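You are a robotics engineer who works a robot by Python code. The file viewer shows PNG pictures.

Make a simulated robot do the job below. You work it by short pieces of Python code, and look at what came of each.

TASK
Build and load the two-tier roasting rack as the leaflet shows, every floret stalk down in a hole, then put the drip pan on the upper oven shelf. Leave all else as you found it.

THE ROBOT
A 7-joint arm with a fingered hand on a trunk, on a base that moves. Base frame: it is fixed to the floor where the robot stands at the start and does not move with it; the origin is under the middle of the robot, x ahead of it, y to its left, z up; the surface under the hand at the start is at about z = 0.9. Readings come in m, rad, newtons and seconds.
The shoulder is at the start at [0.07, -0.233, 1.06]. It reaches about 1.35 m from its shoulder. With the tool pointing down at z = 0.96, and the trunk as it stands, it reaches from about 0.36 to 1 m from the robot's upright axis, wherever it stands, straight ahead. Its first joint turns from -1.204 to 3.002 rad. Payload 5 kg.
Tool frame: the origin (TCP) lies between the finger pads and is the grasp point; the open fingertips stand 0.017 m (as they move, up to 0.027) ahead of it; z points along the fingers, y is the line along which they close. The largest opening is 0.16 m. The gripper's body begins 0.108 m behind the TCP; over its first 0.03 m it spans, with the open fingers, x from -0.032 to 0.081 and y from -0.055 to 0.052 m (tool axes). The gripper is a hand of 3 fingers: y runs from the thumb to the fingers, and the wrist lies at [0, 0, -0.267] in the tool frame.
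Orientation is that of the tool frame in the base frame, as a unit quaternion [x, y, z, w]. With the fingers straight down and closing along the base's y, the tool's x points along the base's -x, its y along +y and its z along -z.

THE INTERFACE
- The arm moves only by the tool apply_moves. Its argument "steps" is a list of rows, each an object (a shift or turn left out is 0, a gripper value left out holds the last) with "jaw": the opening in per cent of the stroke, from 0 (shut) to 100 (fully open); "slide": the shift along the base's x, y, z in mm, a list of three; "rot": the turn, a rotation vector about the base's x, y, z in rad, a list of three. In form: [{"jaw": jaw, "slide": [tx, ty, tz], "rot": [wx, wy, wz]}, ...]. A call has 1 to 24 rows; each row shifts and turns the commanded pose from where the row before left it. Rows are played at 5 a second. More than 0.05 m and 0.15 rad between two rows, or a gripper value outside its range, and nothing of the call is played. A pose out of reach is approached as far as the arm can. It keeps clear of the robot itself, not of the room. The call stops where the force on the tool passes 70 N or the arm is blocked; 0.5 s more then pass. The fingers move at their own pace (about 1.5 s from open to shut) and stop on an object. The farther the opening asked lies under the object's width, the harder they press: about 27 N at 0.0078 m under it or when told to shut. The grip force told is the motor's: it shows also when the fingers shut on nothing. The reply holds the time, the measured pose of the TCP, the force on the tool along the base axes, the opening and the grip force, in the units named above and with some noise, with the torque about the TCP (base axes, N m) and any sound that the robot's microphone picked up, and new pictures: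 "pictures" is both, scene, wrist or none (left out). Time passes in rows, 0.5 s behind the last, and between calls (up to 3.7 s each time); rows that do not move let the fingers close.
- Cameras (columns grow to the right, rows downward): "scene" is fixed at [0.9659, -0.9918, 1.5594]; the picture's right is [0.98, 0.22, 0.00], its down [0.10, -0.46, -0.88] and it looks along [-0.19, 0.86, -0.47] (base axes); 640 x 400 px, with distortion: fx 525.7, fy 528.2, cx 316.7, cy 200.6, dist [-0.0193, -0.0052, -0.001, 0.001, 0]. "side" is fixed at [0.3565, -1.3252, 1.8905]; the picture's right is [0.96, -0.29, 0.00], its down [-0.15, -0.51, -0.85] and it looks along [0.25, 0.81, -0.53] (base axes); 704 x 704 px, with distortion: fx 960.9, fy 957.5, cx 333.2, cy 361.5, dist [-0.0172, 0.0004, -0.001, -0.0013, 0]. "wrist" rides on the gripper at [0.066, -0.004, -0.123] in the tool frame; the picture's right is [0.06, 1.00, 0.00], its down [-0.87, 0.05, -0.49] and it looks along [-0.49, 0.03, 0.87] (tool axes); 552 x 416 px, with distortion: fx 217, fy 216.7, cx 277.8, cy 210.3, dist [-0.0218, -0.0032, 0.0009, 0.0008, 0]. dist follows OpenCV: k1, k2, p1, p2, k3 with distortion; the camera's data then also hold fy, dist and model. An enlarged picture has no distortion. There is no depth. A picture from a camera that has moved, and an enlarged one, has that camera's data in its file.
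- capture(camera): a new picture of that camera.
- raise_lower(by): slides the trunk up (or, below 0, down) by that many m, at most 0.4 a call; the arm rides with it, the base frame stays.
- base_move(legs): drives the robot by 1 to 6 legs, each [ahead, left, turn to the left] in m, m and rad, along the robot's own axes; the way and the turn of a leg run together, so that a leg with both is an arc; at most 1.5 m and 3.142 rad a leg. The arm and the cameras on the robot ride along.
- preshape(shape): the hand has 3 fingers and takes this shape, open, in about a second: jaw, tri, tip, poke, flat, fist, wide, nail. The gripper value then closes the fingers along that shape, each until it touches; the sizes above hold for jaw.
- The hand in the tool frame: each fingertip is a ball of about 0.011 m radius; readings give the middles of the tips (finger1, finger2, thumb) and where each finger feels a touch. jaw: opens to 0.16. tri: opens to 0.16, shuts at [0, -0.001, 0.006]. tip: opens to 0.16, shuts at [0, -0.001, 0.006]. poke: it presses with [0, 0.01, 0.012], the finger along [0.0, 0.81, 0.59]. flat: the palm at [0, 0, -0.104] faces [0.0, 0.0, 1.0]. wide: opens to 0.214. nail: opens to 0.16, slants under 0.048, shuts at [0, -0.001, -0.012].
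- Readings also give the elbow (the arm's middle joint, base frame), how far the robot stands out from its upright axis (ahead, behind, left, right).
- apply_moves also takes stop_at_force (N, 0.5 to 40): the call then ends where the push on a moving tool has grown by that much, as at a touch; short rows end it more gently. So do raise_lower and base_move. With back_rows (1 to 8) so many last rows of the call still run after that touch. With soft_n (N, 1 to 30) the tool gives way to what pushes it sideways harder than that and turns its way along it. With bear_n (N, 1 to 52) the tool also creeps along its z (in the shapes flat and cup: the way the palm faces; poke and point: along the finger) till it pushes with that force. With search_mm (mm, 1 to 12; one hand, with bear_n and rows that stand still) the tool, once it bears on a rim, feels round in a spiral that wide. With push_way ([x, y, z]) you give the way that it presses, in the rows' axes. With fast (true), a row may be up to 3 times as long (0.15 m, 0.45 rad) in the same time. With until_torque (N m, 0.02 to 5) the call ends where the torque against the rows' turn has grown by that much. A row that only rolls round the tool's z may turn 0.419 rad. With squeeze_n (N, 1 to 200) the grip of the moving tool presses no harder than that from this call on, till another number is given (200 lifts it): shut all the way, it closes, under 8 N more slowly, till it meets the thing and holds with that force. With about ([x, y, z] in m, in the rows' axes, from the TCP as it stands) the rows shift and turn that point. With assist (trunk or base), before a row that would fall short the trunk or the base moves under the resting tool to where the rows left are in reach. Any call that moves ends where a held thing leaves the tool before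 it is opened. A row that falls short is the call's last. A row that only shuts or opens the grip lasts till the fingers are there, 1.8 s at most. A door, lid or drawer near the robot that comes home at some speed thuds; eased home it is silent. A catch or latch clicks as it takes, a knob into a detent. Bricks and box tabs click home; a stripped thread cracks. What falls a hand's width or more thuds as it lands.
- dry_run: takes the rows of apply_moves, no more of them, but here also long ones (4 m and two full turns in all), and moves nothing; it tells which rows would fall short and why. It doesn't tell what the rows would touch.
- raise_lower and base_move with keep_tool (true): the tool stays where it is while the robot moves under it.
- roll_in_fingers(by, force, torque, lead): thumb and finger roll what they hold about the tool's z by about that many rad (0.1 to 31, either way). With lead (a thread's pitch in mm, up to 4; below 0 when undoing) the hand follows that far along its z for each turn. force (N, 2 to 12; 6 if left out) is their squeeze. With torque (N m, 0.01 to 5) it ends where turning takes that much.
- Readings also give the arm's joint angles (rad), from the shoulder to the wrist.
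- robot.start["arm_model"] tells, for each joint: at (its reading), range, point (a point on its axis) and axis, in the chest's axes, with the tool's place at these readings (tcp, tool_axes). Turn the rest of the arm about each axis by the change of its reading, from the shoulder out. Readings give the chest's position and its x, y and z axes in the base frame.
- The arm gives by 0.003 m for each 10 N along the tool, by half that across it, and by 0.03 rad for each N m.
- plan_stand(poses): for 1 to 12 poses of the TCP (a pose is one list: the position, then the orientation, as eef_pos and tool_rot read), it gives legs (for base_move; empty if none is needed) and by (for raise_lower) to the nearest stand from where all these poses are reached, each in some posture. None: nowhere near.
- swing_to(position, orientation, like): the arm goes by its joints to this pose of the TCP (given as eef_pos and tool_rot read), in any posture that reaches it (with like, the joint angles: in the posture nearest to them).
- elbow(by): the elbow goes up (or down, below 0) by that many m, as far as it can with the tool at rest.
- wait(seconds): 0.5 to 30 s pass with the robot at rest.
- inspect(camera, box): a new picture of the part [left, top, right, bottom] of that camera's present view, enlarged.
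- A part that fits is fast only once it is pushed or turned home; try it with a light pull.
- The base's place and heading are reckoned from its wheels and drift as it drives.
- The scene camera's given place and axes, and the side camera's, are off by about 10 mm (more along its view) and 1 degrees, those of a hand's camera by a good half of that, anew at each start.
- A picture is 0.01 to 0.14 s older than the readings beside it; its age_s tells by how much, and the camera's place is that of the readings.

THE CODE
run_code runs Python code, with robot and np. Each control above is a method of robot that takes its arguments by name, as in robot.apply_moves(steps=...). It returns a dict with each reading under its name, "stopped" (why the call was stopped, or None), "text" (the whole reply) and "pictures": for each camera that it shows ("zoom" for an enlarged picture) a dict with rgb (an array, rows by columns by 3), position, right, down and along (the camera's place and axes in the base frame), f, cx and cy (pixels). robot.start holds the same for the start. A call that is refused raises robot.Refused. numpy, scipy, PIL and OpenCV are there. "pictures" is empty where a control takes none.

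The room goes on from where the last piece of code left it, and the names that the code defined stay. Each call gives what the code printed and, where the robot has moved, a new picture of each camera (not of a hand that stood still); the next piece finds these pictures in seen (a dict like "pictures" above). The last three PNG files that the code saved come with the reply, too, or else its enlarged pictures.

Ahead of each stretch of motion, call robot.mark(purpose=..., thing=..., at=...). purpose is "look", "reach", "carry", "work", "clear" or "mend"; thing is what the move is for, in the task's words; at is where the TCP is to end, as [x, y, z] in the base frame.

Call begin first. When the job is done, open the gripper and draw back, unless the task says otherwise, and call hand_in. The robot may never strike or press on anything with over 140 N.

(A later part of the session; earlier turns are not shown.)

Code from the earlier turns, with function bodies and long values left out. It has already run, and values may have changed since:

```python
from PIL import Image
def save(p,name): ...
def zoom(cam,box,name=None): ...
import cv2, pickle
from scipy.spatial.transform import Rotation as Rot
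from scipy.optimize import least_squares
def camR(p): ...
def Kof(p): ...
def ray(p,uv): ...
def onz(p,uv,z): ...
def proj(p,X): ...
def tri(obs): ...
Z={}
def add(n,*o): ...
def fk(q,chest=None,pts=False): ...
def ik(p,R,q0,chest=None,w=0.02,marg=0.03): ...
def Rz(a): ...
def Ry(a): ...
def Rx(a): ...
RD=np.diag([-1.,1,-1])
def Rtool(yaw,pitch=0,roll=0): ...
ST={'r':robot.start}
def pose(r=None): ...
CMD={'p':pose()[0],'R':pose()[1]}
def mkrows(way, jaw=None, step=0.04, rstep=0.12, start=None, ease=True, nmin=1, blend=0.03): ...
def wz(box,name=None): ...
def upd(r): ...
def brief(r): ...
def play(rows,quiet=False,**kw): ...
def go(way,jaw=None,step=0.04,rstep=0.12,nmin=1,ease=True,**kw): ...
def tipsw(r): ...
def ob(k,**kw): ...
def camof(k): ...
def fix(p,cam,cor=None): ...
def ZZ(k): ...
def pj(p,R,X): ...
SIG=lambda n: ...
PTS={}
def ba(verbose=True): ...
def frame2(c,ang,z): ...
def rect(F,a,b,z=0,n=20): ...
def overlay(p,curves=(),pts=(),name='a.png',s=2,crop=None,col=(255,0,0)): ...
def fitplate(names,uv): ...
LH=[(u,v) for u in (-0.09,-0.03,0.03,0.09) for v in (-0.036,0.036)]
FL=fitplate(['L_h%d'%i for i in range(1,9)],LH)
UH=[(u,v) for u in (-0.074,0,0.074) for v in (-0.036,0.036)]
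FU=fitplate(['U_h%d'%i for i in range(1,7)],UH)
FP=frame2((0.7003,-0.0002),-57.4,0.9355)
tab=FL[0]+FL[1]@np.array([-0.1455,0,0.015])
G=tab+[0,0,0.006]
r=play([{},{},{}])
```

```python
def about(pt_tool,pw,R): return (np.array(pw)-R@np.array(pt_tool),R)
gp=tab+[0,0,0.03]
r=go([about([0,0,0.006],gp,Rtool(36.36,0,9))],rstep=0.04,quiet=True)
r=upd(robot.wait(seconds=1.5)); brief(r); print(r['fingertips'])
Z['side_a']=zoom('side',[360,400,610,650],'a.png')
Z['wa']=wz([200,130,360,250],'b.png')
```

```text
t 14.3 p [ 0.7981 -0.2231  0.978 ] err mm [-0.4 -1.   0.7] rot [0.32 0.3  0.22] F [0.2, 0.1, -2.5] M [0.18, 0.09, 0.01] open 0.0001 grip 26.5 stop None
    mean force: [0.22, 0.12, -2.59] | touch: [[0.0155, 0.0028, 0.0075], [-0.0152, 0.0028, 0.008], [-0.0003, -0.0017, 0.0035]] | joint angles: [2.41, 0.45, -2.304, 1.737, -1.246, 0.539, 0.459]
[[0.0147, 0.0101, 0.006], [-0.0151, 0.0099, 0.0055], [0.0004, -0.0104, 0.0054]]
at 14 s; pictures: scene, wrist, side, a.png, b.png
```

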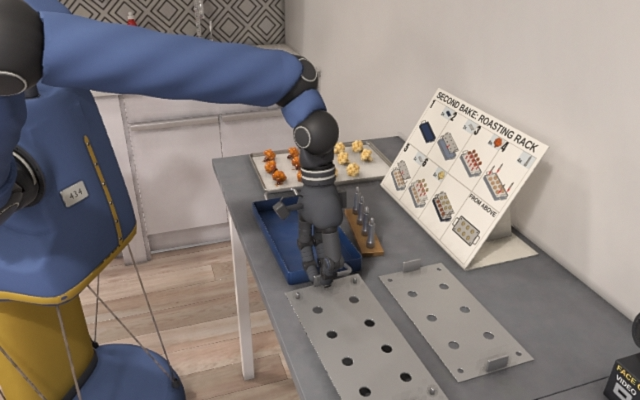

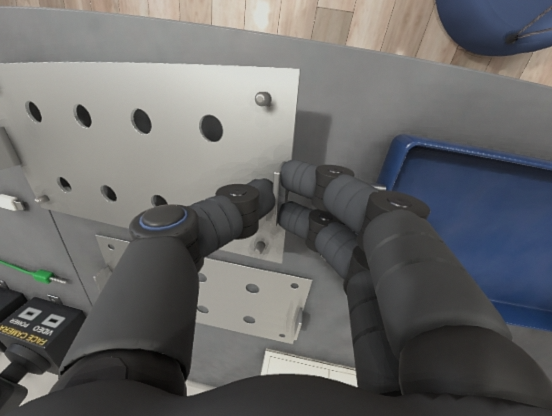

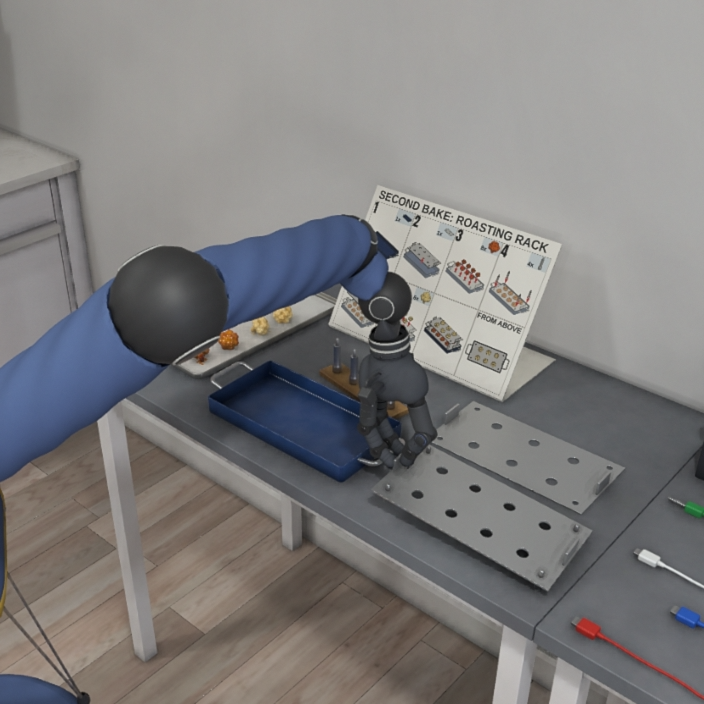

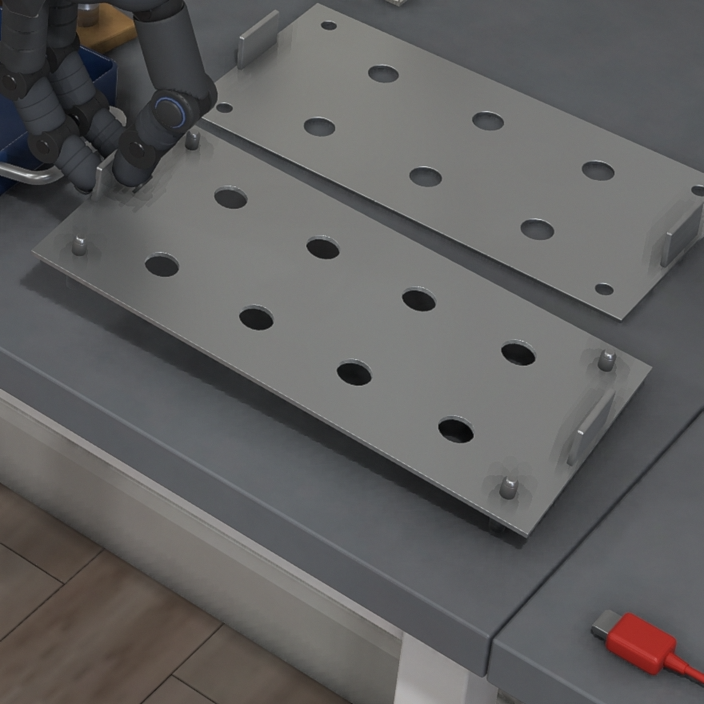

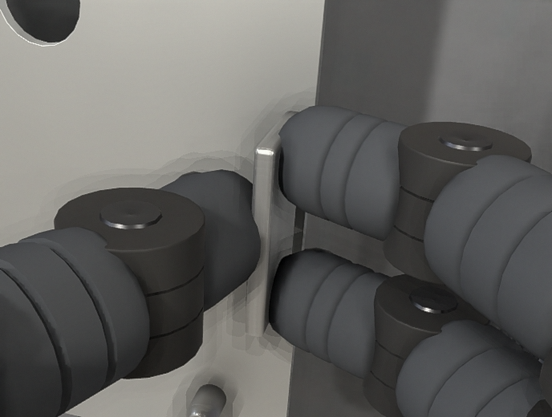

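```python
robot.mark(purpose='mend',thing='lower rack plate',at=G.tolist())
r=go([(G,Rtool(36.36))],step=0.01,rstep=0.05)
r=play([{'jaw':14},{'jaw':14}])
Gc=FL[0]+[0,0,0.007]
robot.mark(purpose='reach',thing='lower rack plate',at=Gc.tolist())
rows=mkrows([(G+[0,0,0.035],Rtool(36.36)),(Gc+[0,0,0.05],Rtool(-53.64))],rstep=0.14)
for i,row in enumerate(rows): row['jaw']=14 if i<2 else 100
r=play(rows)
print(r['fingertips'])
Z['side_a']=zoom('side',[360,400,610,650],'a.png')
Z['wa']=wz([60,0,500,331],'b.png')
```

```text
t 15.8 p [ 0.7983 -0.222   0.948 ] err mm [-0.7  0.8  0.6] rot [-0.11 -0.04  0.26] F [0.4, 0.4, -1.5] M [0.0, 0.02, 0.0] open 0.0001 grip 26.9 stop None
    touch: [[0.0155, 0.0029, 0.0056], [-0.0153, 0.0026, 0.0054], [0.0008, -0.0014, 0.005]] | joint angles: [2.354, 0.499, -2.297, 1.696, -1.203, 0.621, 0.424] | joints allow a turn about the tool's z of: [2.618, -3.491]
t 17.1 p [ 0.7975 -0.2224  0.9484] err mm [-1.5  0.4  1. ] rot [-0.11 -0.04  0.26] F [0.8, 0.3, 0.2] M [0.02, -0.02, 0.0] open 0.0226 grip 0.1 stop None
    mean force: [-0.18, 0.14, -0.73] | joint angles: [2.354, 0.501, -2.299, 1.696, -1.203, 0.621, 0.422] | joints allow a turn about the tool's z of: [2.618, -3.491]
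t 20.5 p [ 0.8846 -0.3398  0.9833] err mm [-0.7  0.2 -0.1] rot [ 0.26 -0.   -0.11] F [0.4, -0.2, -0.3] M [0.02, 0.0, -0.02] open 0.1592 grip 0.1 stop None
    joint angles: [2.279, 0.522, -2.311, 1.353, -1.382, 0.653, 1.606] | joints allow a turn about the tool's z of: [1.396, -4.712]
[[0.0149, 0.0909, 0.0069], [-0.0148, 0.0909, 0.0068], [0.0007, -0.0918, 0.0051]]
at 20 s; pictures: scene, wrist, side, a.png, b.png
```

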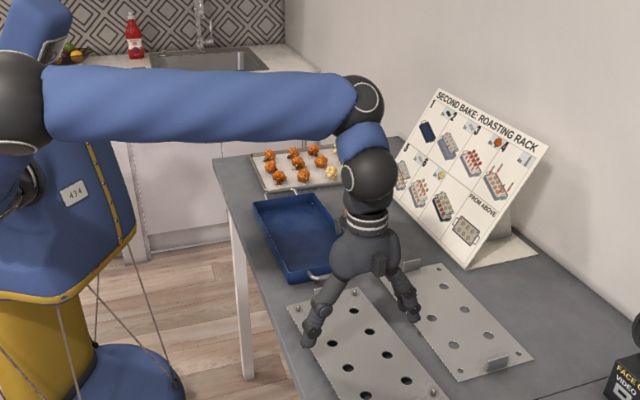

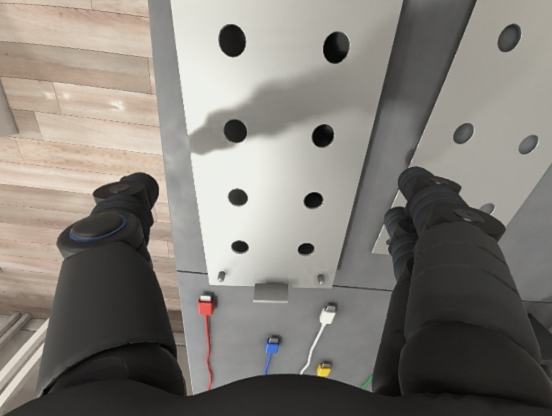

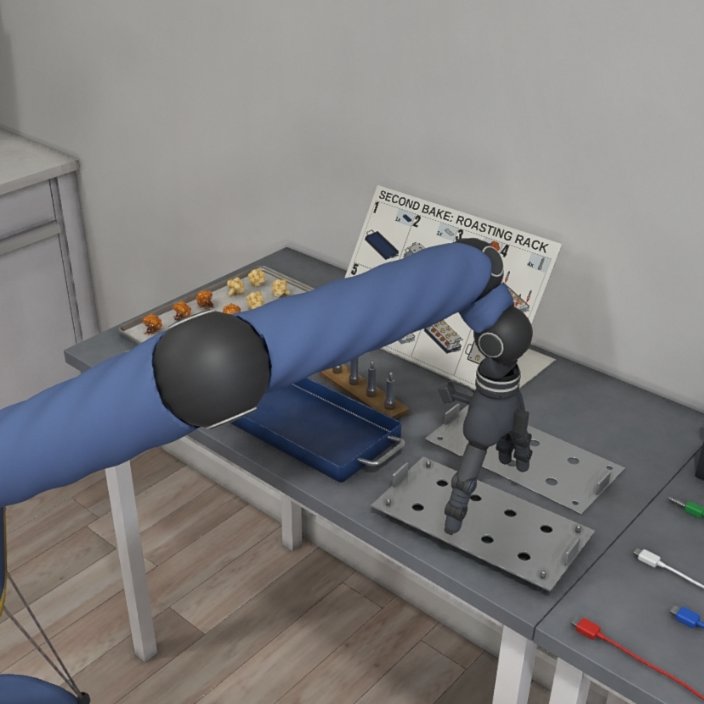

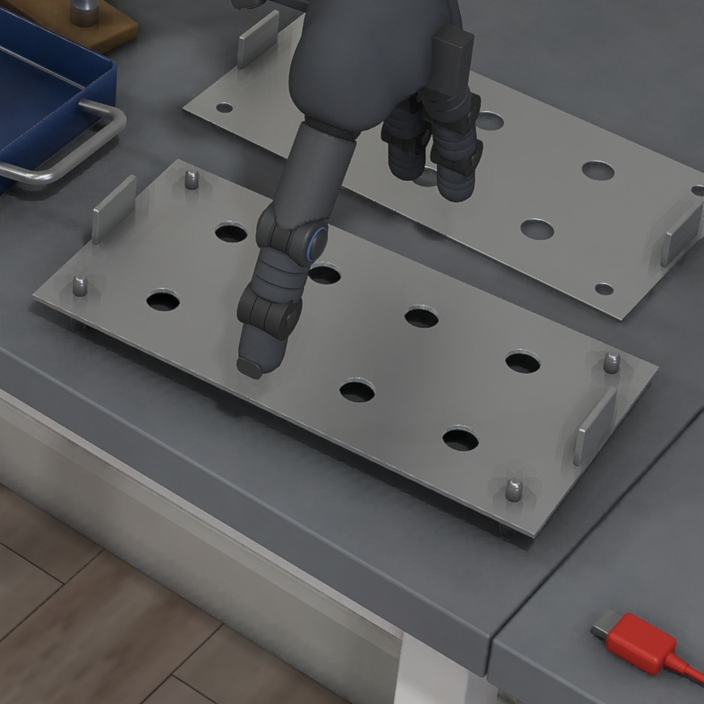

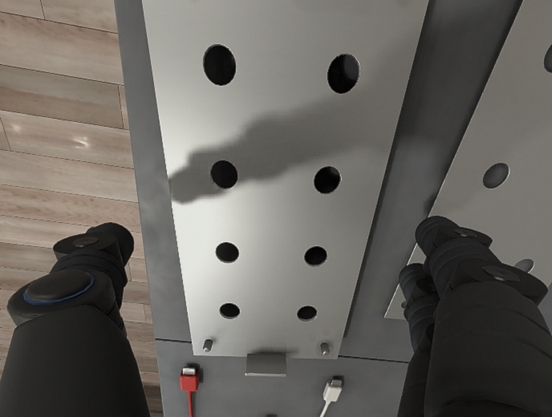

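```python
def posefit(obs,F0,free=(0,1,2,3,4,5),verbose=True):
    # obs: list of (cam, model point, uv)
    def mk(x):
        y=np.zeros(6);y[list(free)]=x; return F0[0]+y[:3],Rot.from_rotvec(y[3:]).as_matrix()@F0[1]
    def f(x):
        c,R=mk(x);res=[]
        for cam,m,uv in obs:
            X=c+R@np.array(m,float); res+=list((proj(cam,X)[0]-uv)/cam['f']*np.linalg.norm(X-cam['position'])*1000)
        return np.array(res)
    s=least_squares(f,np.zeros(len(free)),x_scale=0.01);F=mk(s.x)
    if verbose: print('c',F[0],'yaw,pitch,roll',Rot.from_matrix(F[1]).as_euler('ZYX',degrees=True),'res mm max',np.abs(s.fun).max().round(2))
    return F
LM={'h%d'%(i+1):(u*0.9973,v*0.9973,0) for i,(u,v) in enumerate(LH)}
LM.update(p1=(-.1295,-.058,.0107),p2=(-.1295,.058,.0107),p3=(.1295,.058,.0107),p4=(.1295,-.058,.0107),c1=(-.1493,-.0744,0),c2=(-.1493,.0744,0),c3=(.1493,.0744,0),c4=(.1493,-.0744,0))
def O(k,M,**kw): c=ZZ(k); return [(c,M[n],uv) for n,uv in kw.items()]
a=O('wa',LM,h1=(219,65),h2=(343,74),h3=(224,174),h4=(327,180),h5=(227,252),h6=(316,256),h7=(230,311),h8=(307,313))
b=O('side_a',LM,h1=(163,299),h2=(231,232),h4=(324,273),h5=(357,390),h6=(422,316),h7=(461,438),h8=(523,361))
posefit(a,FL);posefit(a,FL,(0,1,5));posefit(b,FL,(0,1,5));FL2=posefit(a+b,FL)
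Z['w3']=Z['wa'];Z['side_3']=Z['side_a']
```

```text
c [ 0.885  -0.3388  0.9269] yaw,pitch,roll [-53.3229  -0.0233  -0.2236] res mm max 0.34
c [ 0.885  -0.3389  0.9264] yaw,pitch,roll [-53.3127   0.       0.    ] res mm max 0.6
c [ 0.8846 -0.339   0.9264] yaw,pitch,roll [-53.357   0.      0.   ] res mm max 0.34
c [ 0.8849 -0.3389  0.9265] yaw,pitch,roll [-53.3386  -0.0134  -0.1308] res mm max 0.61
at 20 s; pictures: none, as the robot has not moved
```

```python
Gc=np.array([0.8852,-0.3387,0.9325]);Rg=Rtool(-53.34)
r=go([(Gc,Rg)],step=0.02,stop_at_force=6) if False else go([(Gc,Rg)],step=0.02)
r=play([{'jaw':80},{'jaw':80}]);print(r['fingertips'])
robot.mark(purpose='carry',thing='lower rack plate',at=[0.7003,0,0.952])
r=go([(Gc+[0,0,0.02],Rg)],step=0.008)
Z['side_a']=zoom('side',[360,400,610,650],'a.png')
Z['wa']=wz([0,0,552,416],'b.png')
```

```text
t 21.6 p [ 0.8833 -0.3412  0.9315] err mm [-1.9 -2.5 -1. ] rot [ 0.26 -0.    0.21] F [0.5, 0.1, -0.1] M [0.0, 0.03, 0.03] open 0.1592 grip 0.0 stop None
    joint angles: [2.236, 0.546, -2.307, 1.401, -1.325, 0.604, 1.649] | joints allow a turn about the tool's z of: [1.396, -4.712]
t 22.8 p [ 0.8843 -0.3407  0.9326] err mm [-0.9 -2.   0.1] rot [-0.15  0.46  0.11] F [1.3, 0.7, 1.3] M [-0.17, 0.27, 0.0] open 0.147 grip 27.0 stop None
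    mean force: [0.33, 0.06, 0.69] | touch: [[0.0154, 0.075, 0.0069], [-0.0145, 0.075, 0.0065], [0.0002, -0.0755, 0.0077]] | joint angles: [2.236, 0.539, -2.311, 1.393, -1.332, 0.609, 1.644] | joints allow a turn about the tool's z of: [1.396, -4.712]
[[0.0149, 0.0831, 0.007], [-0.0148, 0.083, 0.008], [0.0001, -0.0833, 0.0061]]
t 24.0 p [ 0.8856 -0.3391  0.9523] err mm [ 0.4 -0.4 -0.2] rot [0.31 0.1  0.11] F [0.2, -0.3, -3.4] M [0.01, -0.03, 0.0] open 0.1316 grip 20.2 stop None
    touch: [[0.0156, 0.0675, 0.0085], [-0.0153, 0.0676, 0.0089], [0.0002, -0.0813, 0.0176]] | joint angles: [2.253, 0.536, -2.302, 1.381, -1.353, 0.623, 1.628] | joints allow a turn about the tool's z of: [1.396, -4.712]
at 24 s; pictures: scene, wrist, side, a.png, b.png
```

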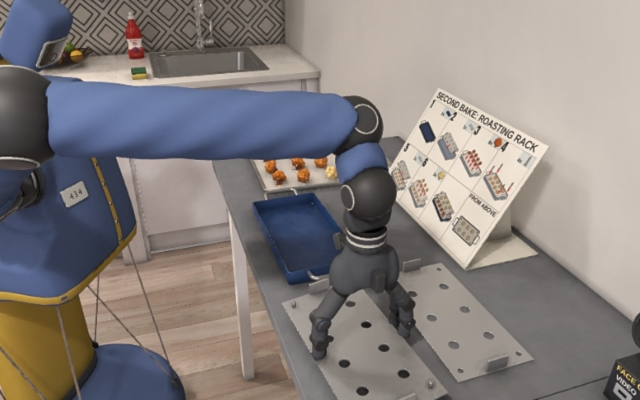

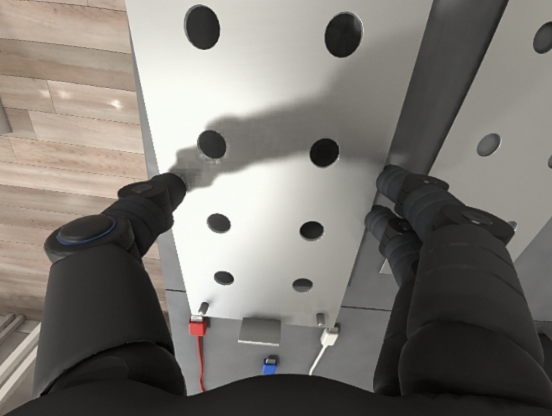

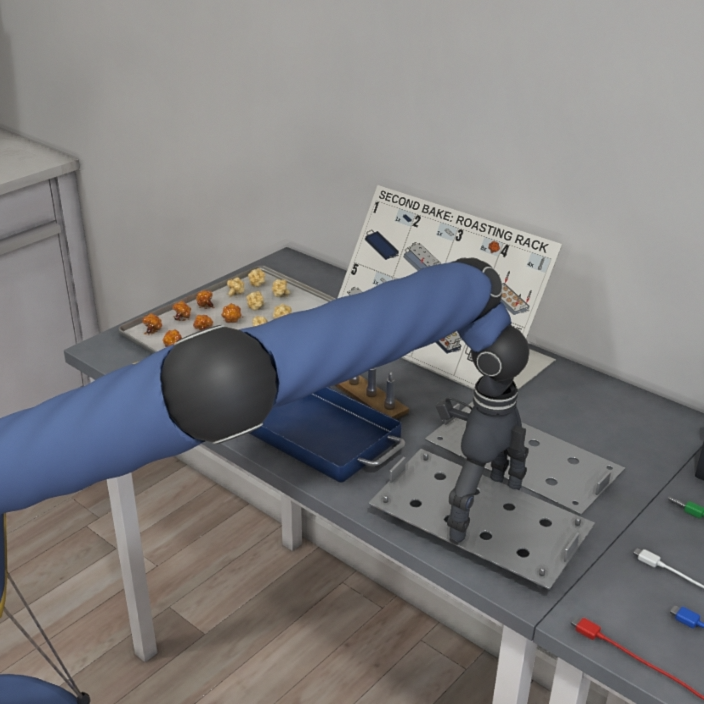

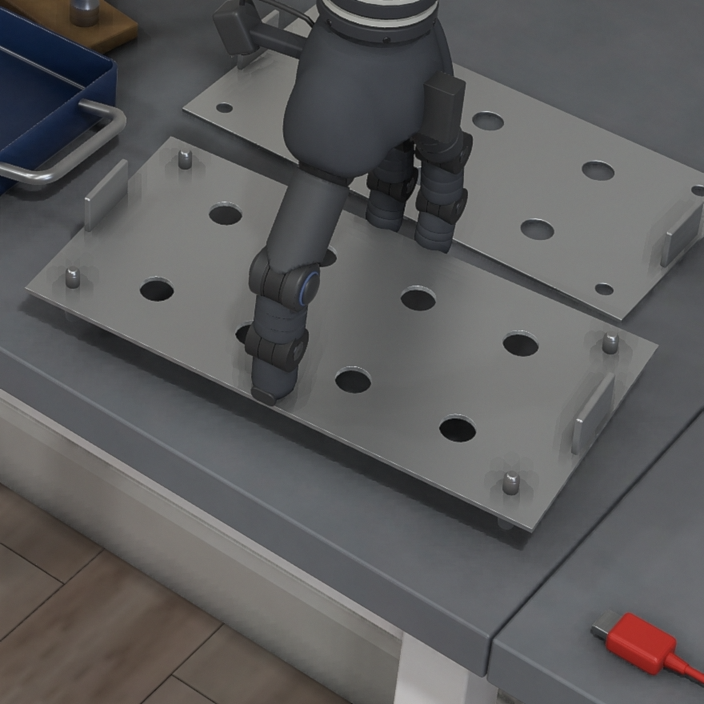

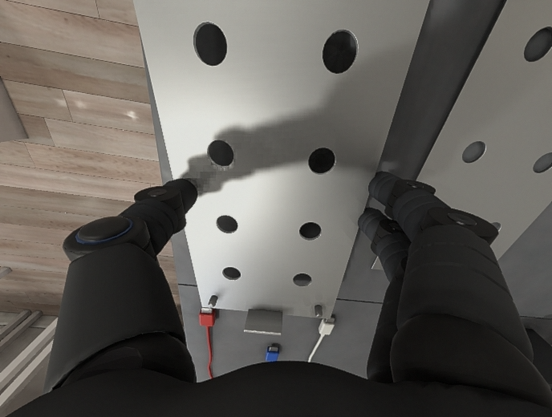

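```python
print(ST['r']['fingertips'])
zoom('scene',[280,305,380,368],'a.png')
zoom('wrist',[130,150,222,220],'b.png')
zoom('wrist',[350,150,470,240],'c.png')
b=O('side_a',LM,h1=(156,289),h2=(225,213),h5=(353,379),h6=(418,297),h7=(458,428),h8=(521,343),c1=(25,290),c2=(170,136),c3=(657,346),c4=(531,528))
a=O('wa',LM,h1=(210,44),h2=(340,51),h3=(220,153),h4=(322,160),h5=(227,224),h6=(310,230),h7=(232,273),h8=(302,279))
F=posefit(a+b,FL)
p,R=pose()
for v in (-0.0744,0.0744): print((F[0]+F[1]@[0,v,0]-p)@R)
```

```text
[[0.0155, 0.0749, 0.0088], [-0.0158, 0.075, 0.0083], [0.0005, -0.074, 0.0071]]
c [ 0.8782 -0.3433  0.9411] yaw,pitch,roll [-52.901    0.4038   4.2251] res mm max 1.18
[ 0.0006 -0.0827  0.0165]
[0.0014 0.0657 0.0058]
at 24 s; pictures: a.png, b.png, c.png
```

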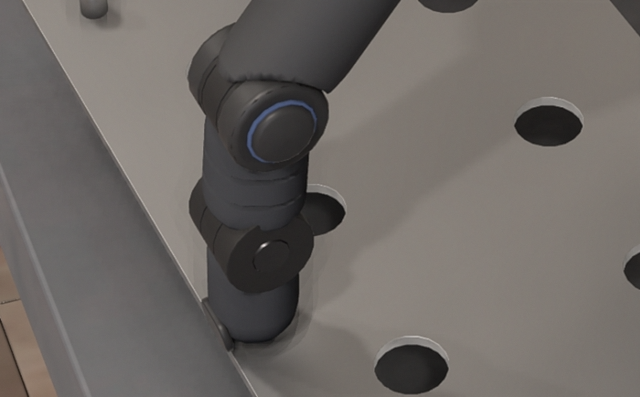

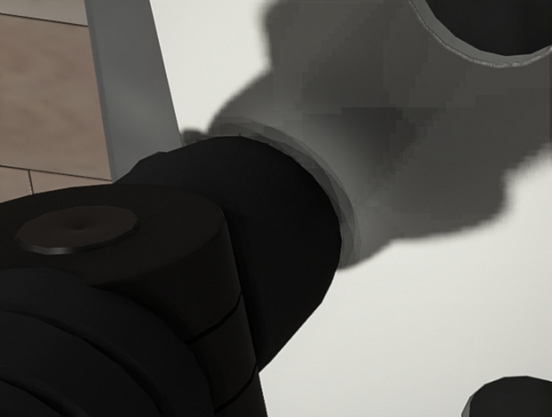

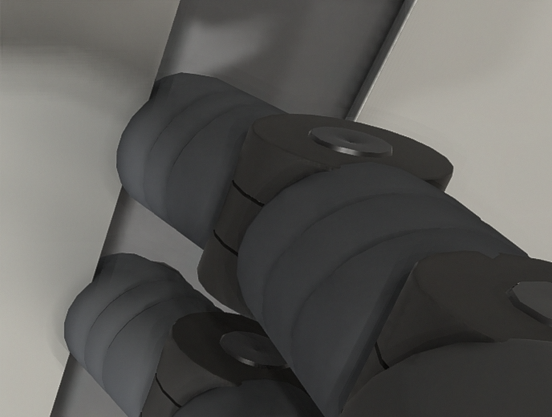

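```python
robot.mark(purpose='mend',thing='lower rack plate',at=[0.8784,-0.3431,0.928])
p,R=pose(); ct=(F[0]-p)@R
r=go([about(ct,[F[0][0],F[0][1],0.9265],Rtool(-53.34,0,4.2))],step=0.006)
r=play([{'jaw':100},{'jaw':100}])
Z['side_a']=zoom('side',[360,400,610,650],'a.png')
Z['wa']=wz([0,0,552,416],'b.png')
```

```text
t 24.9 p [ 0.8856 -0.3402  0.9517] err mm [-0.6 -1.6 14.7] rot [ 2.15 -3.06  0.11] F [-0.4, 0.7, -0.2] M [0.0, 0.01, 0.0] open 0.1245 grip 0.1 stop stopped in row 3: the held thing left the tool; the commanded pose is now the measured one
    joint angles: [2.25, 0.529, -2.306, 1.374, -1.363, 0.623, 1.62] | joints allow a turn about the tool's z of: [1.396, -4.712] | stopped in row 3: the held thing left the tool; the commanded pose is now the measured one
t 25.9 p [ 0.8843 -0.3406  0.952 ] err mm [-1.3 -0.4  0.3] rot [-0.05  0.15  0.1 ] F [0.0, -0.2, -0.1] M [0.0, 0.01, 0.02] open 0.1595 grip 0.0 stop None
    mean force: [0.04, -0.18, -0.19] | joint angles: [2.248, 0.527, -2.306, 1.372, -1.363, 0.623, 1.62] | joints allow a turn about the tool's z of: [1.396, -4.712]
at 26 s; pictures: scene, wrist, side, a.png, b.png
```

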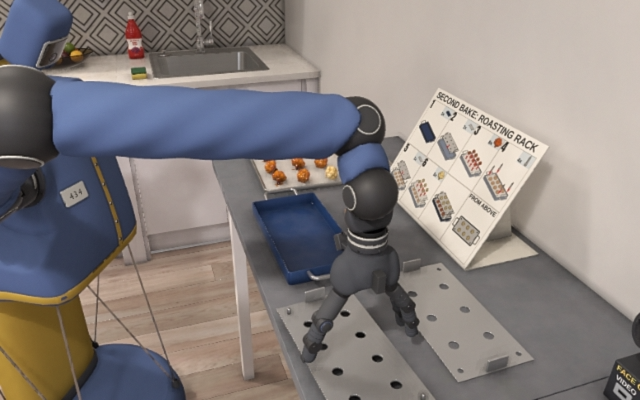

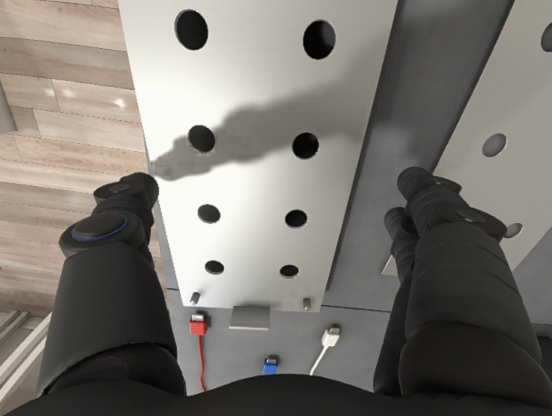

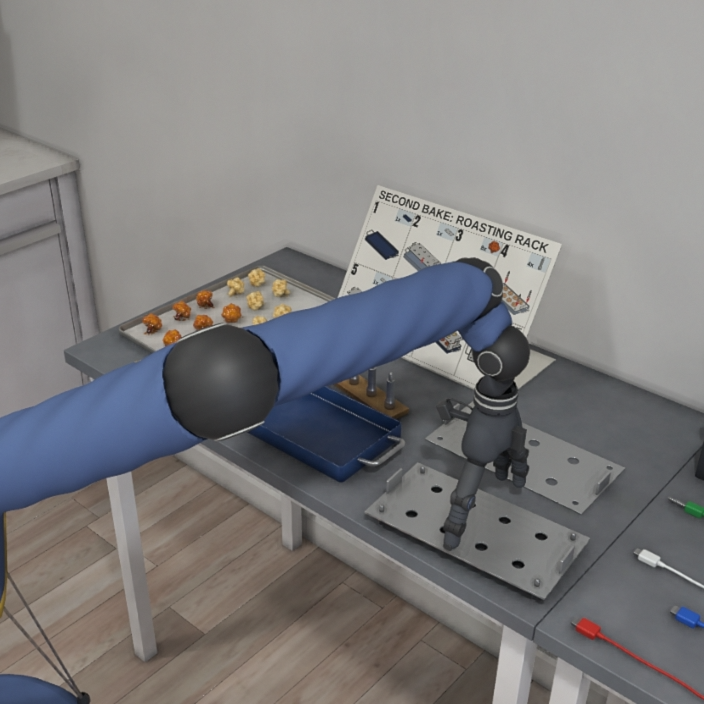

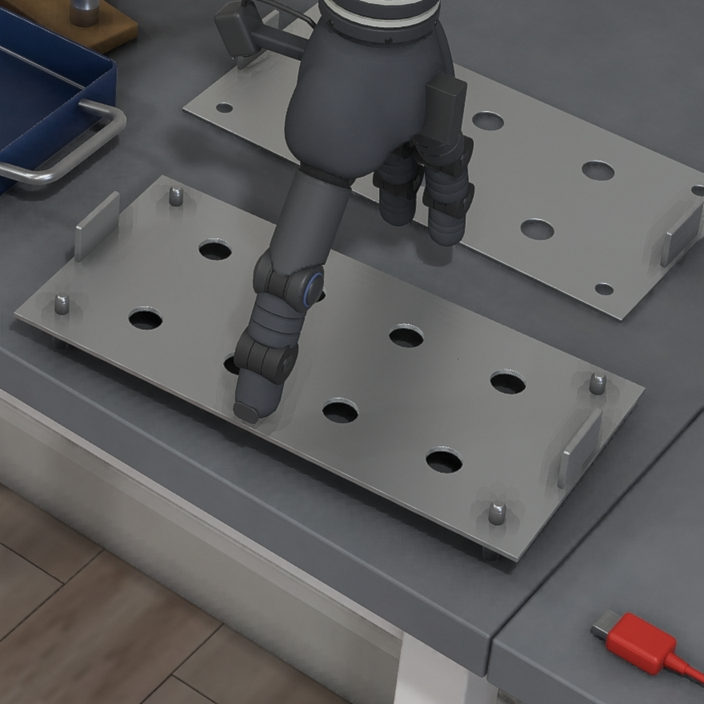

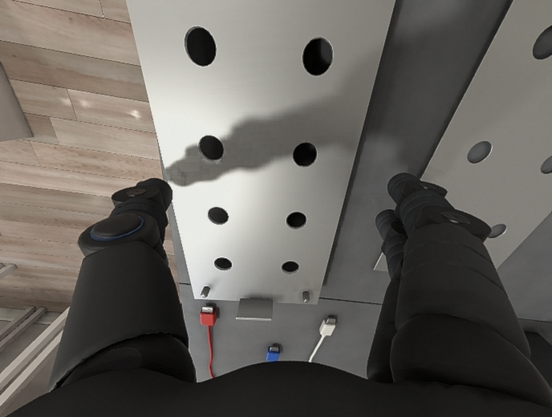

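```python
b=O('side_a',LM,h1=(145,318),h2=(215,249),h5=(340,410),h6=(406,335),h7=(444,461),h8=(508,381),c1=(13,315),c2=(163,175),c3=(645,388),c4=(519,559))
a=O('wa',LM,h1=(200,46),h2=(317,57),h3=(211,147),h4=(304,154),h5=(218,215),h6=(296,219),h7=(223,264),h8=(290,267))
FL2=posefit(a+b,FL,(0,1,5))
yaw=Rot.from_matrix(FL2[1]).as_euler('ZYX',degrees=True)[0];Rg=Rtool(yaw)
Gc=FL2[0]+FL2[1]@[0,0.0006,0];Gc[2]=0.9272
r=go([(Gc+[0,0,0.022],Rg)],step=0.01)
```

```text
c [ 0.8702 -0.3502  0.9264] yaw,pitch,roll [-53.589   0.      0.   ] res mm max 1.87
t 26.9 p [ 0.8697 -0.3503  0.9484] err mm [-1.  -0.5 -0.8] rot [-0.31 -0.1  -0.16] F [-0.2, 0.2, -0.2] M [0.01, -0.01, 0.0] open 0.1595 grip 0.1 stop None
    joint angles: [2.262, 0.569, -2.295, 1.428, -1.358, 0.593, 1.649] | joints allow a turn about the tool's z of: [1.396, -4.712]
at 27 s; pictures: scene, wrist, side
```

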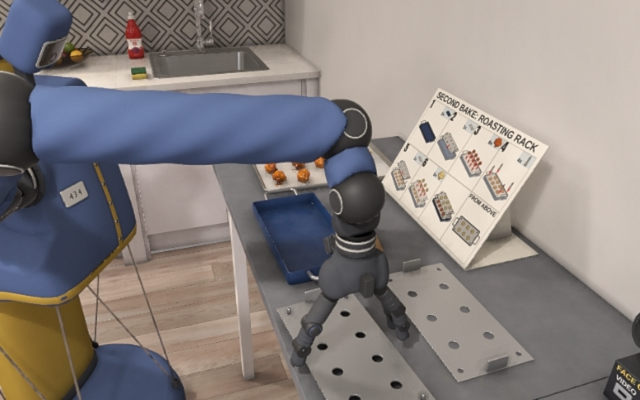

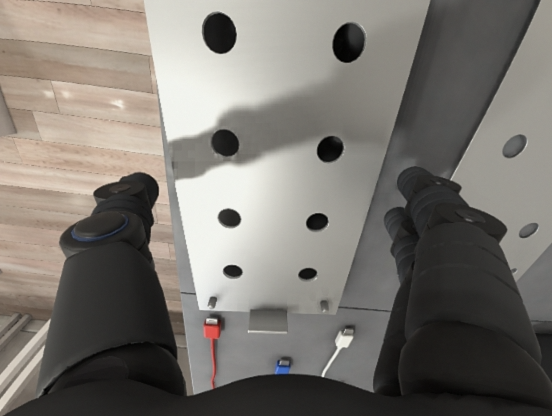

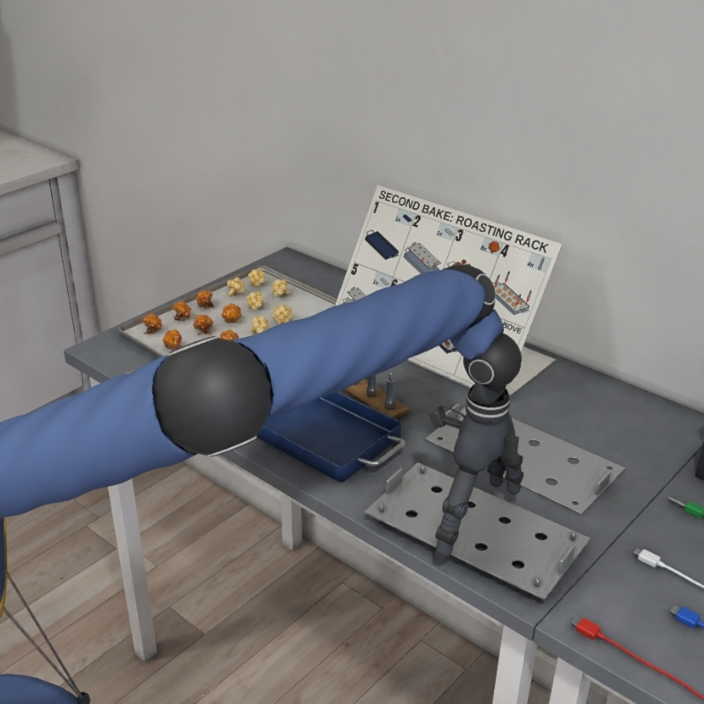

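```python
r=go([(Gc,Rg)],step=0.012)
r=play([{'jaw':80},{'jaw':80}],squeeze_n=18);print(r['fingertips'])
robot.mark(purpose='carry',thing='lower rack plate',at=[0.7003,0,0.952])
r=go([(Gc+[0,0,0.012],Rg)],step=0.008);print(r['fingertips'])
Z['side_a']=zoom('side',[350,400,600,650],'a.png')
Z['wa']=wz([0,0,552,416],'b.png')
```

```text
t 27.8 p [ 0.8703 -0.349   0.9257] err mm [-0.4  0.8 -1.5] rot [-0.2   0.1  -0.16] F [-0.6, -0.8, 0.0] M [0.02, 0.03, 0.04] open 0.1595 grip 0.1 stop None
    joint angles: [2.236, 0.581, -2.286, 1.443, -1.34, 0.569, 1.667] | joints allow a turn about the tool's z of: [1.396, -4.712]
t 29.0 p [ 0.8701 -0.349   0.9258] err mm [-0.6  0.8 -1.4] rot [-0.2   0.1  -0.16] F [-0.4, -0.6, 0.2] M [-0.04, -0.01, 0.0] open 0.1457 grip 17.8 stop None
    mean force: [-0.13, -0.09, -0.03] | touch: [[0.0144, 0.074, 0.0023], [-0.0148, 0.0738, 0.0029], [0.0002, -0.0763, 0.0027]] | joint angles: [2.236, 0.579, -2.286, 1.443, -1.342, 0.569, 1.665] | joints allow a turn about the tool's z of: [1.396, -4.712]
[[0.0154, 0.0824, 0.0067], [-0.015, 0.0808, 0.007], [0.0006, -0.0852, 0.005]]
t 29.9 p [ 0.8694 -0.3507  0.9393] err mm [-1.3 -0.9  0.1] rot [-0.05  0.15 -0.05] F [-0.1, 0.3, -3.9] M [0.01, -0.02, -0.02] open 0.1456 grip 17.4 stop None
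    touch: [[0.0152, 0.0745, 0.0025], [-0.0154, 0.0746, 0.0021], [-0.0003, -0.0757, 0.0033]] | joint angles: [2.253, 0.574, -2.297, 1.435, -1.347, 0.588, 1.656] | joints allow a turn about the tool's z of: [1.396, -4.712]
[[0.0154, 0.0824, 0.0067], [-0.015, 0.0808, 0.007], [0.0006, -0.0852, 0.005]]
at 30 s; pictures: scene, wrist, side, a.png, b.png
```

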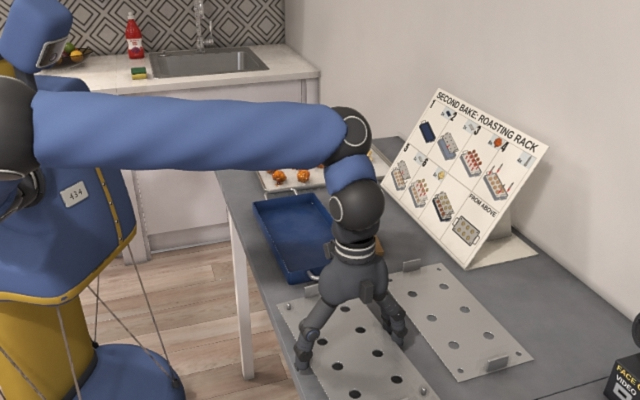

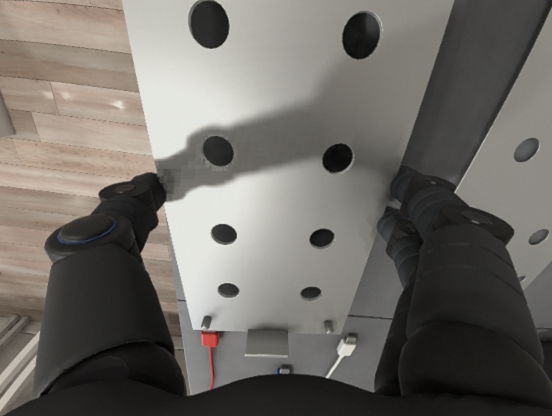

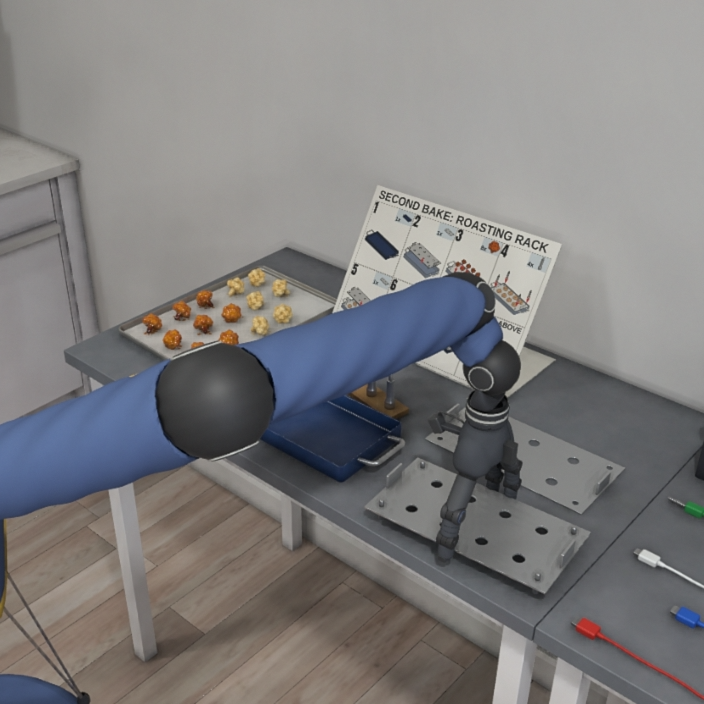

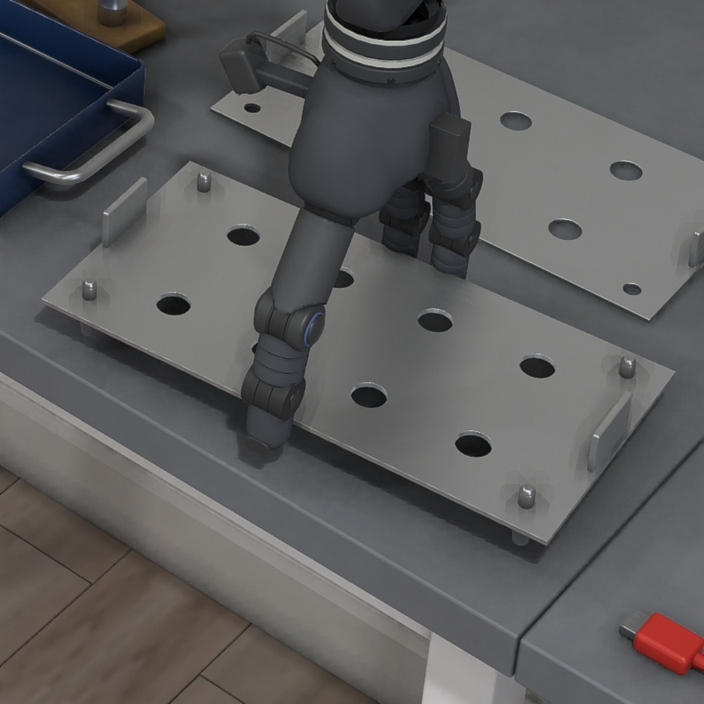

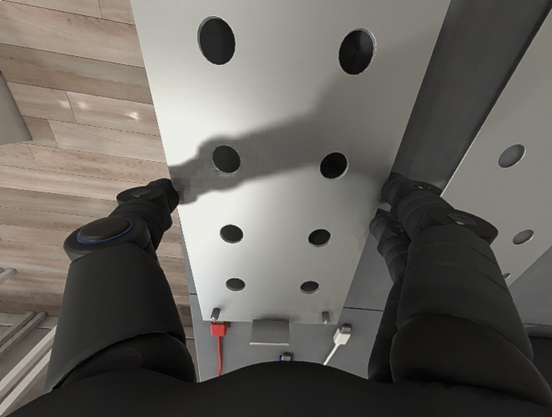

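```python
a=O('wa',LM,h1=(216,41),h2=(357,51),h3=(226,159),h4=(333,165),h5=(231,234),h6=(319,237),h7=(236,285),h8=(310,287))
b=O('side_a',LM,h1=(173,303),h2=(243,235),h5=(369,395),h6=(435,320),h7=(474,444),h8=(537,366),c1=(41,300),c2=(191,161),c3=(675,372),c4=(547,542))
F=posefit(a+b,FL)
p,R=pose(); INH=((F[0]-p)@R,R.T@F[1]); print(INH[0])
def toolfor(F,INH): 
    R=F[1]@INH[1].T; return F[0]-R@INH[0],R
tp,tR=toolfor(frame2((0.7003,-0.0002),-57.4,0.959),INH); print(tp,Rot.from_matrix(tR@RD.T).as_euler('ZYX',degrees=True))
way=[([0.868,-0.347,0.98],Rg),([tp[0]+0.005,tp[1]-0.008,0.98],tR),(tp,tR)]
print(robot.dry_run(steps=mkrows(way,step=0.03))['text'])
r=go(way,step=0.03)
Z['side_a']=zoom('side',[195,300,425,530],'a.png')
Z['sc_a']=zoom('scene',[225,175,400,290],'b.png')
Z['wa']=wz([0,0,552,416],'c.png')
```

```text
c [ 0.8695 -0.3503  0.9365] yaw,pitch,roll [-53.5183  -0.1541   0.1293] res mm max 0.81
[0.0003 0.0003 0.0028]
[ 0.7002 -0.0006  0.9618] [-57.5251   0.2044  -0.2837]
every row is in reach
fingertips at the last pose, as now bent (base frame): [[0.761, 0.057, 0.954], [0.776, 0.031, 0.954], [0.628, -0.045, 0.957]]
t 33.6 p [ 0.7005 -0.0005  0.9629] err mm [0.3 0.1 1.1] rot [-0.    0.16 -0.22] F [0.0, 1.1, -3.6] M [-0.03, -0.04, 0.01] open 0.1455 grip 17.6 stop None
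    touch: [[0.0152, 0.0738, 0.0033], [-0.0151, 0.074, 0.0039], [0.0007, -0.0764, 0.002]] | joint angles: [2.306, 0.314, -2.019, 1.833, -1.201, 0.623, 2.484] | joints allow a turn about the tool's z of: [0.524, -5.76]
at 34 s; pictures: scene, wrist, side, a.png, b.png, c.png
```

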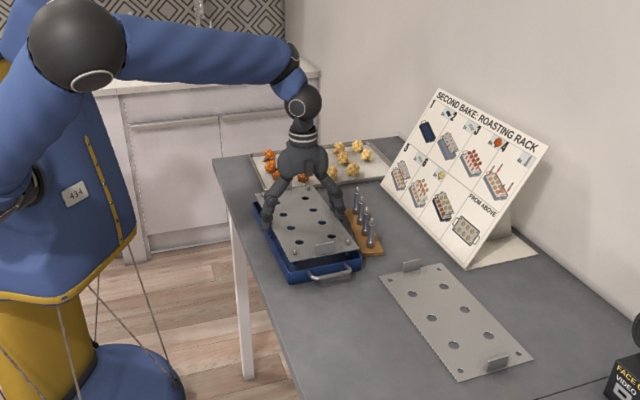

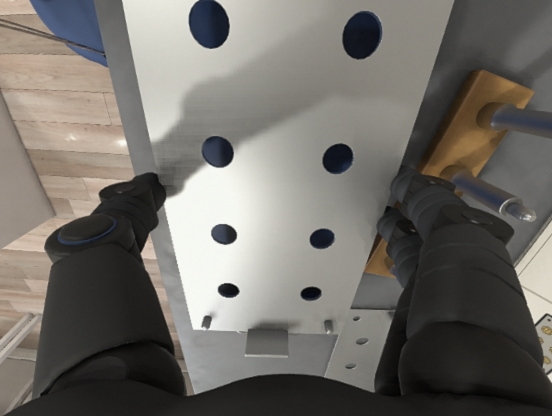

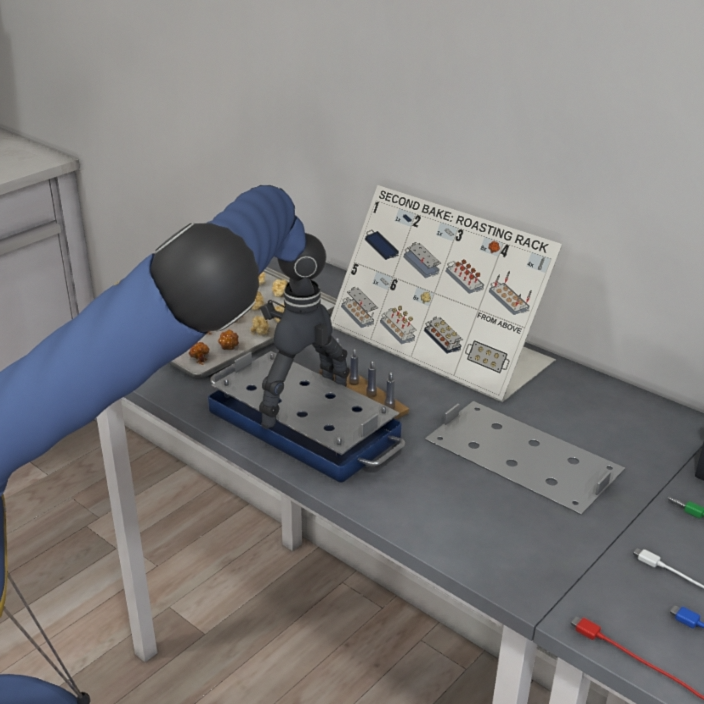

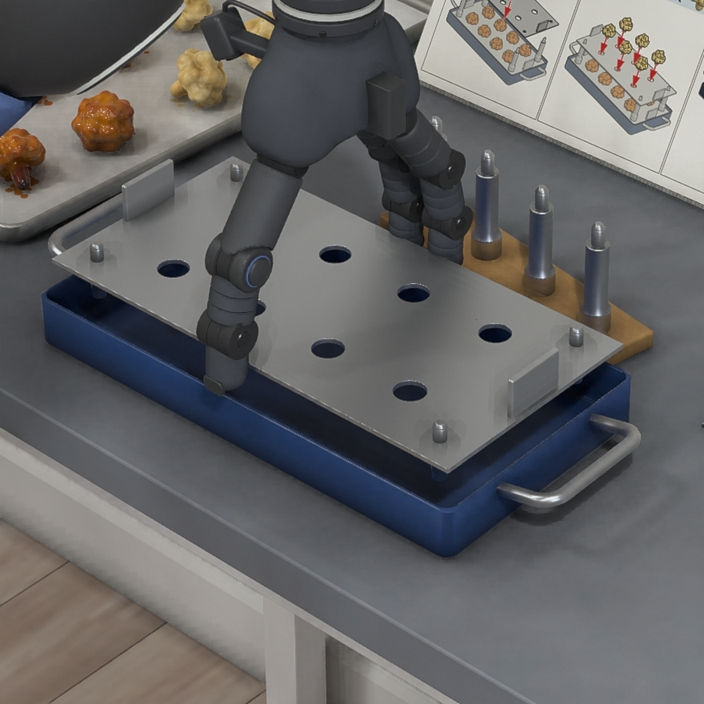

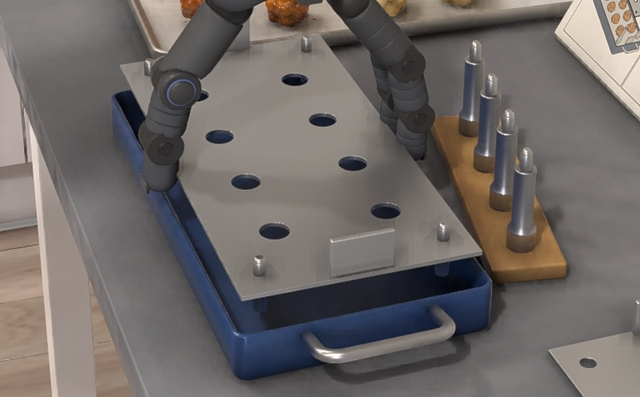

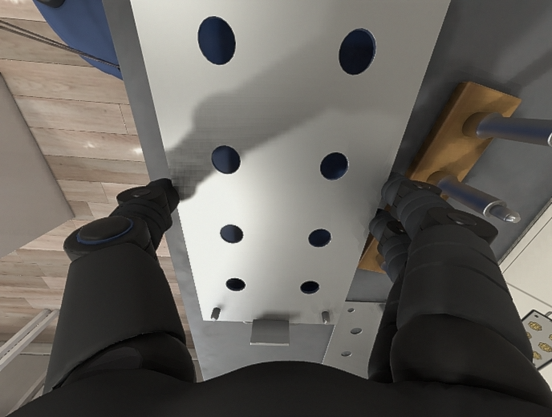

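```python
a=O('wa',LM,h1=(217,41),h2=(357,51),h3=(226,160),h4=(334,166),h5=(231,234),h6=(320,238),h7=(236,285),h8=(310,287))
b=O('side_a',LM,h1=(173,269),h4=(335,255),h5=(328,348),h6=(414,293),h7=(410,391),h8=(495,333),c1=(52,260),c2=(234,156),c3=(623,344),c4=(448,472))
c=O('sc_a',LM,h2=(294,79),h3=(219,136),h4=(322,119),h5=(246,182),h6=(352,163),h7=(274,231),h8=(386,211),c1=(120,65),c3=(482,253),c4=(241,299))
posefit(a,FL);posefit(b+c,FL);F=posefit(a+b+c,FL)
```

```text
c [ 0.7007 -0.0015  0.9606] yaw,pitch,roll [-57.6532   0.1165  -0.3486] res mm max 0.64
c [ 0.7007 -0.0033  0.9605] yaw,pitch,roll [-57.7101   0.4043   0.1629] res mm max 1.09
c [ 0.7007 -0.002   0.9598] yaw,pitch,roll [-57.6933   0.4225   0.1514] res mm max 1.27
at 34 s; pictures: none, as the robot has not moved
```

```python
tp=CMD['p']+[-0.0004,0.002,0];tR=Rz(0.25)@CMD['R']
r=go([(tp+[0,0,-0.005],tR),(tp+[0,0,-0.0125],tR)],step=0.003,stop_at_force=3)
Z['sc_a']=zoom('scene',[225,175,400,290],'b.png')
Z['side_a']=zoom('side',[195,300,425,530],'a.png')
```

```text
t 35.0 p [0.6972 0.0015 0.9501] err mm [-2.6  0.1  0.8] rot [ 0.25 -0.1   0.04] F [0.2, -0.3, -0.4] M [0.17, -0.18, 0.01] open 0.1455 grip 18.1 stop None
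    touch: [[0.0153, 0.0754, 0.0063], [-0.0149, 0.0751, 0.0055], [-0.0005, -0.0762, 0.0029]] | joint angles: [2.29, 0.316, -2.018, 1.843, -1.192, 0.602, 2.487] | joints allow a turn about the tool's z of: [0.524, -5.76]
at 35 s; pictures: scene, wrist, side, b.png, a.png
```

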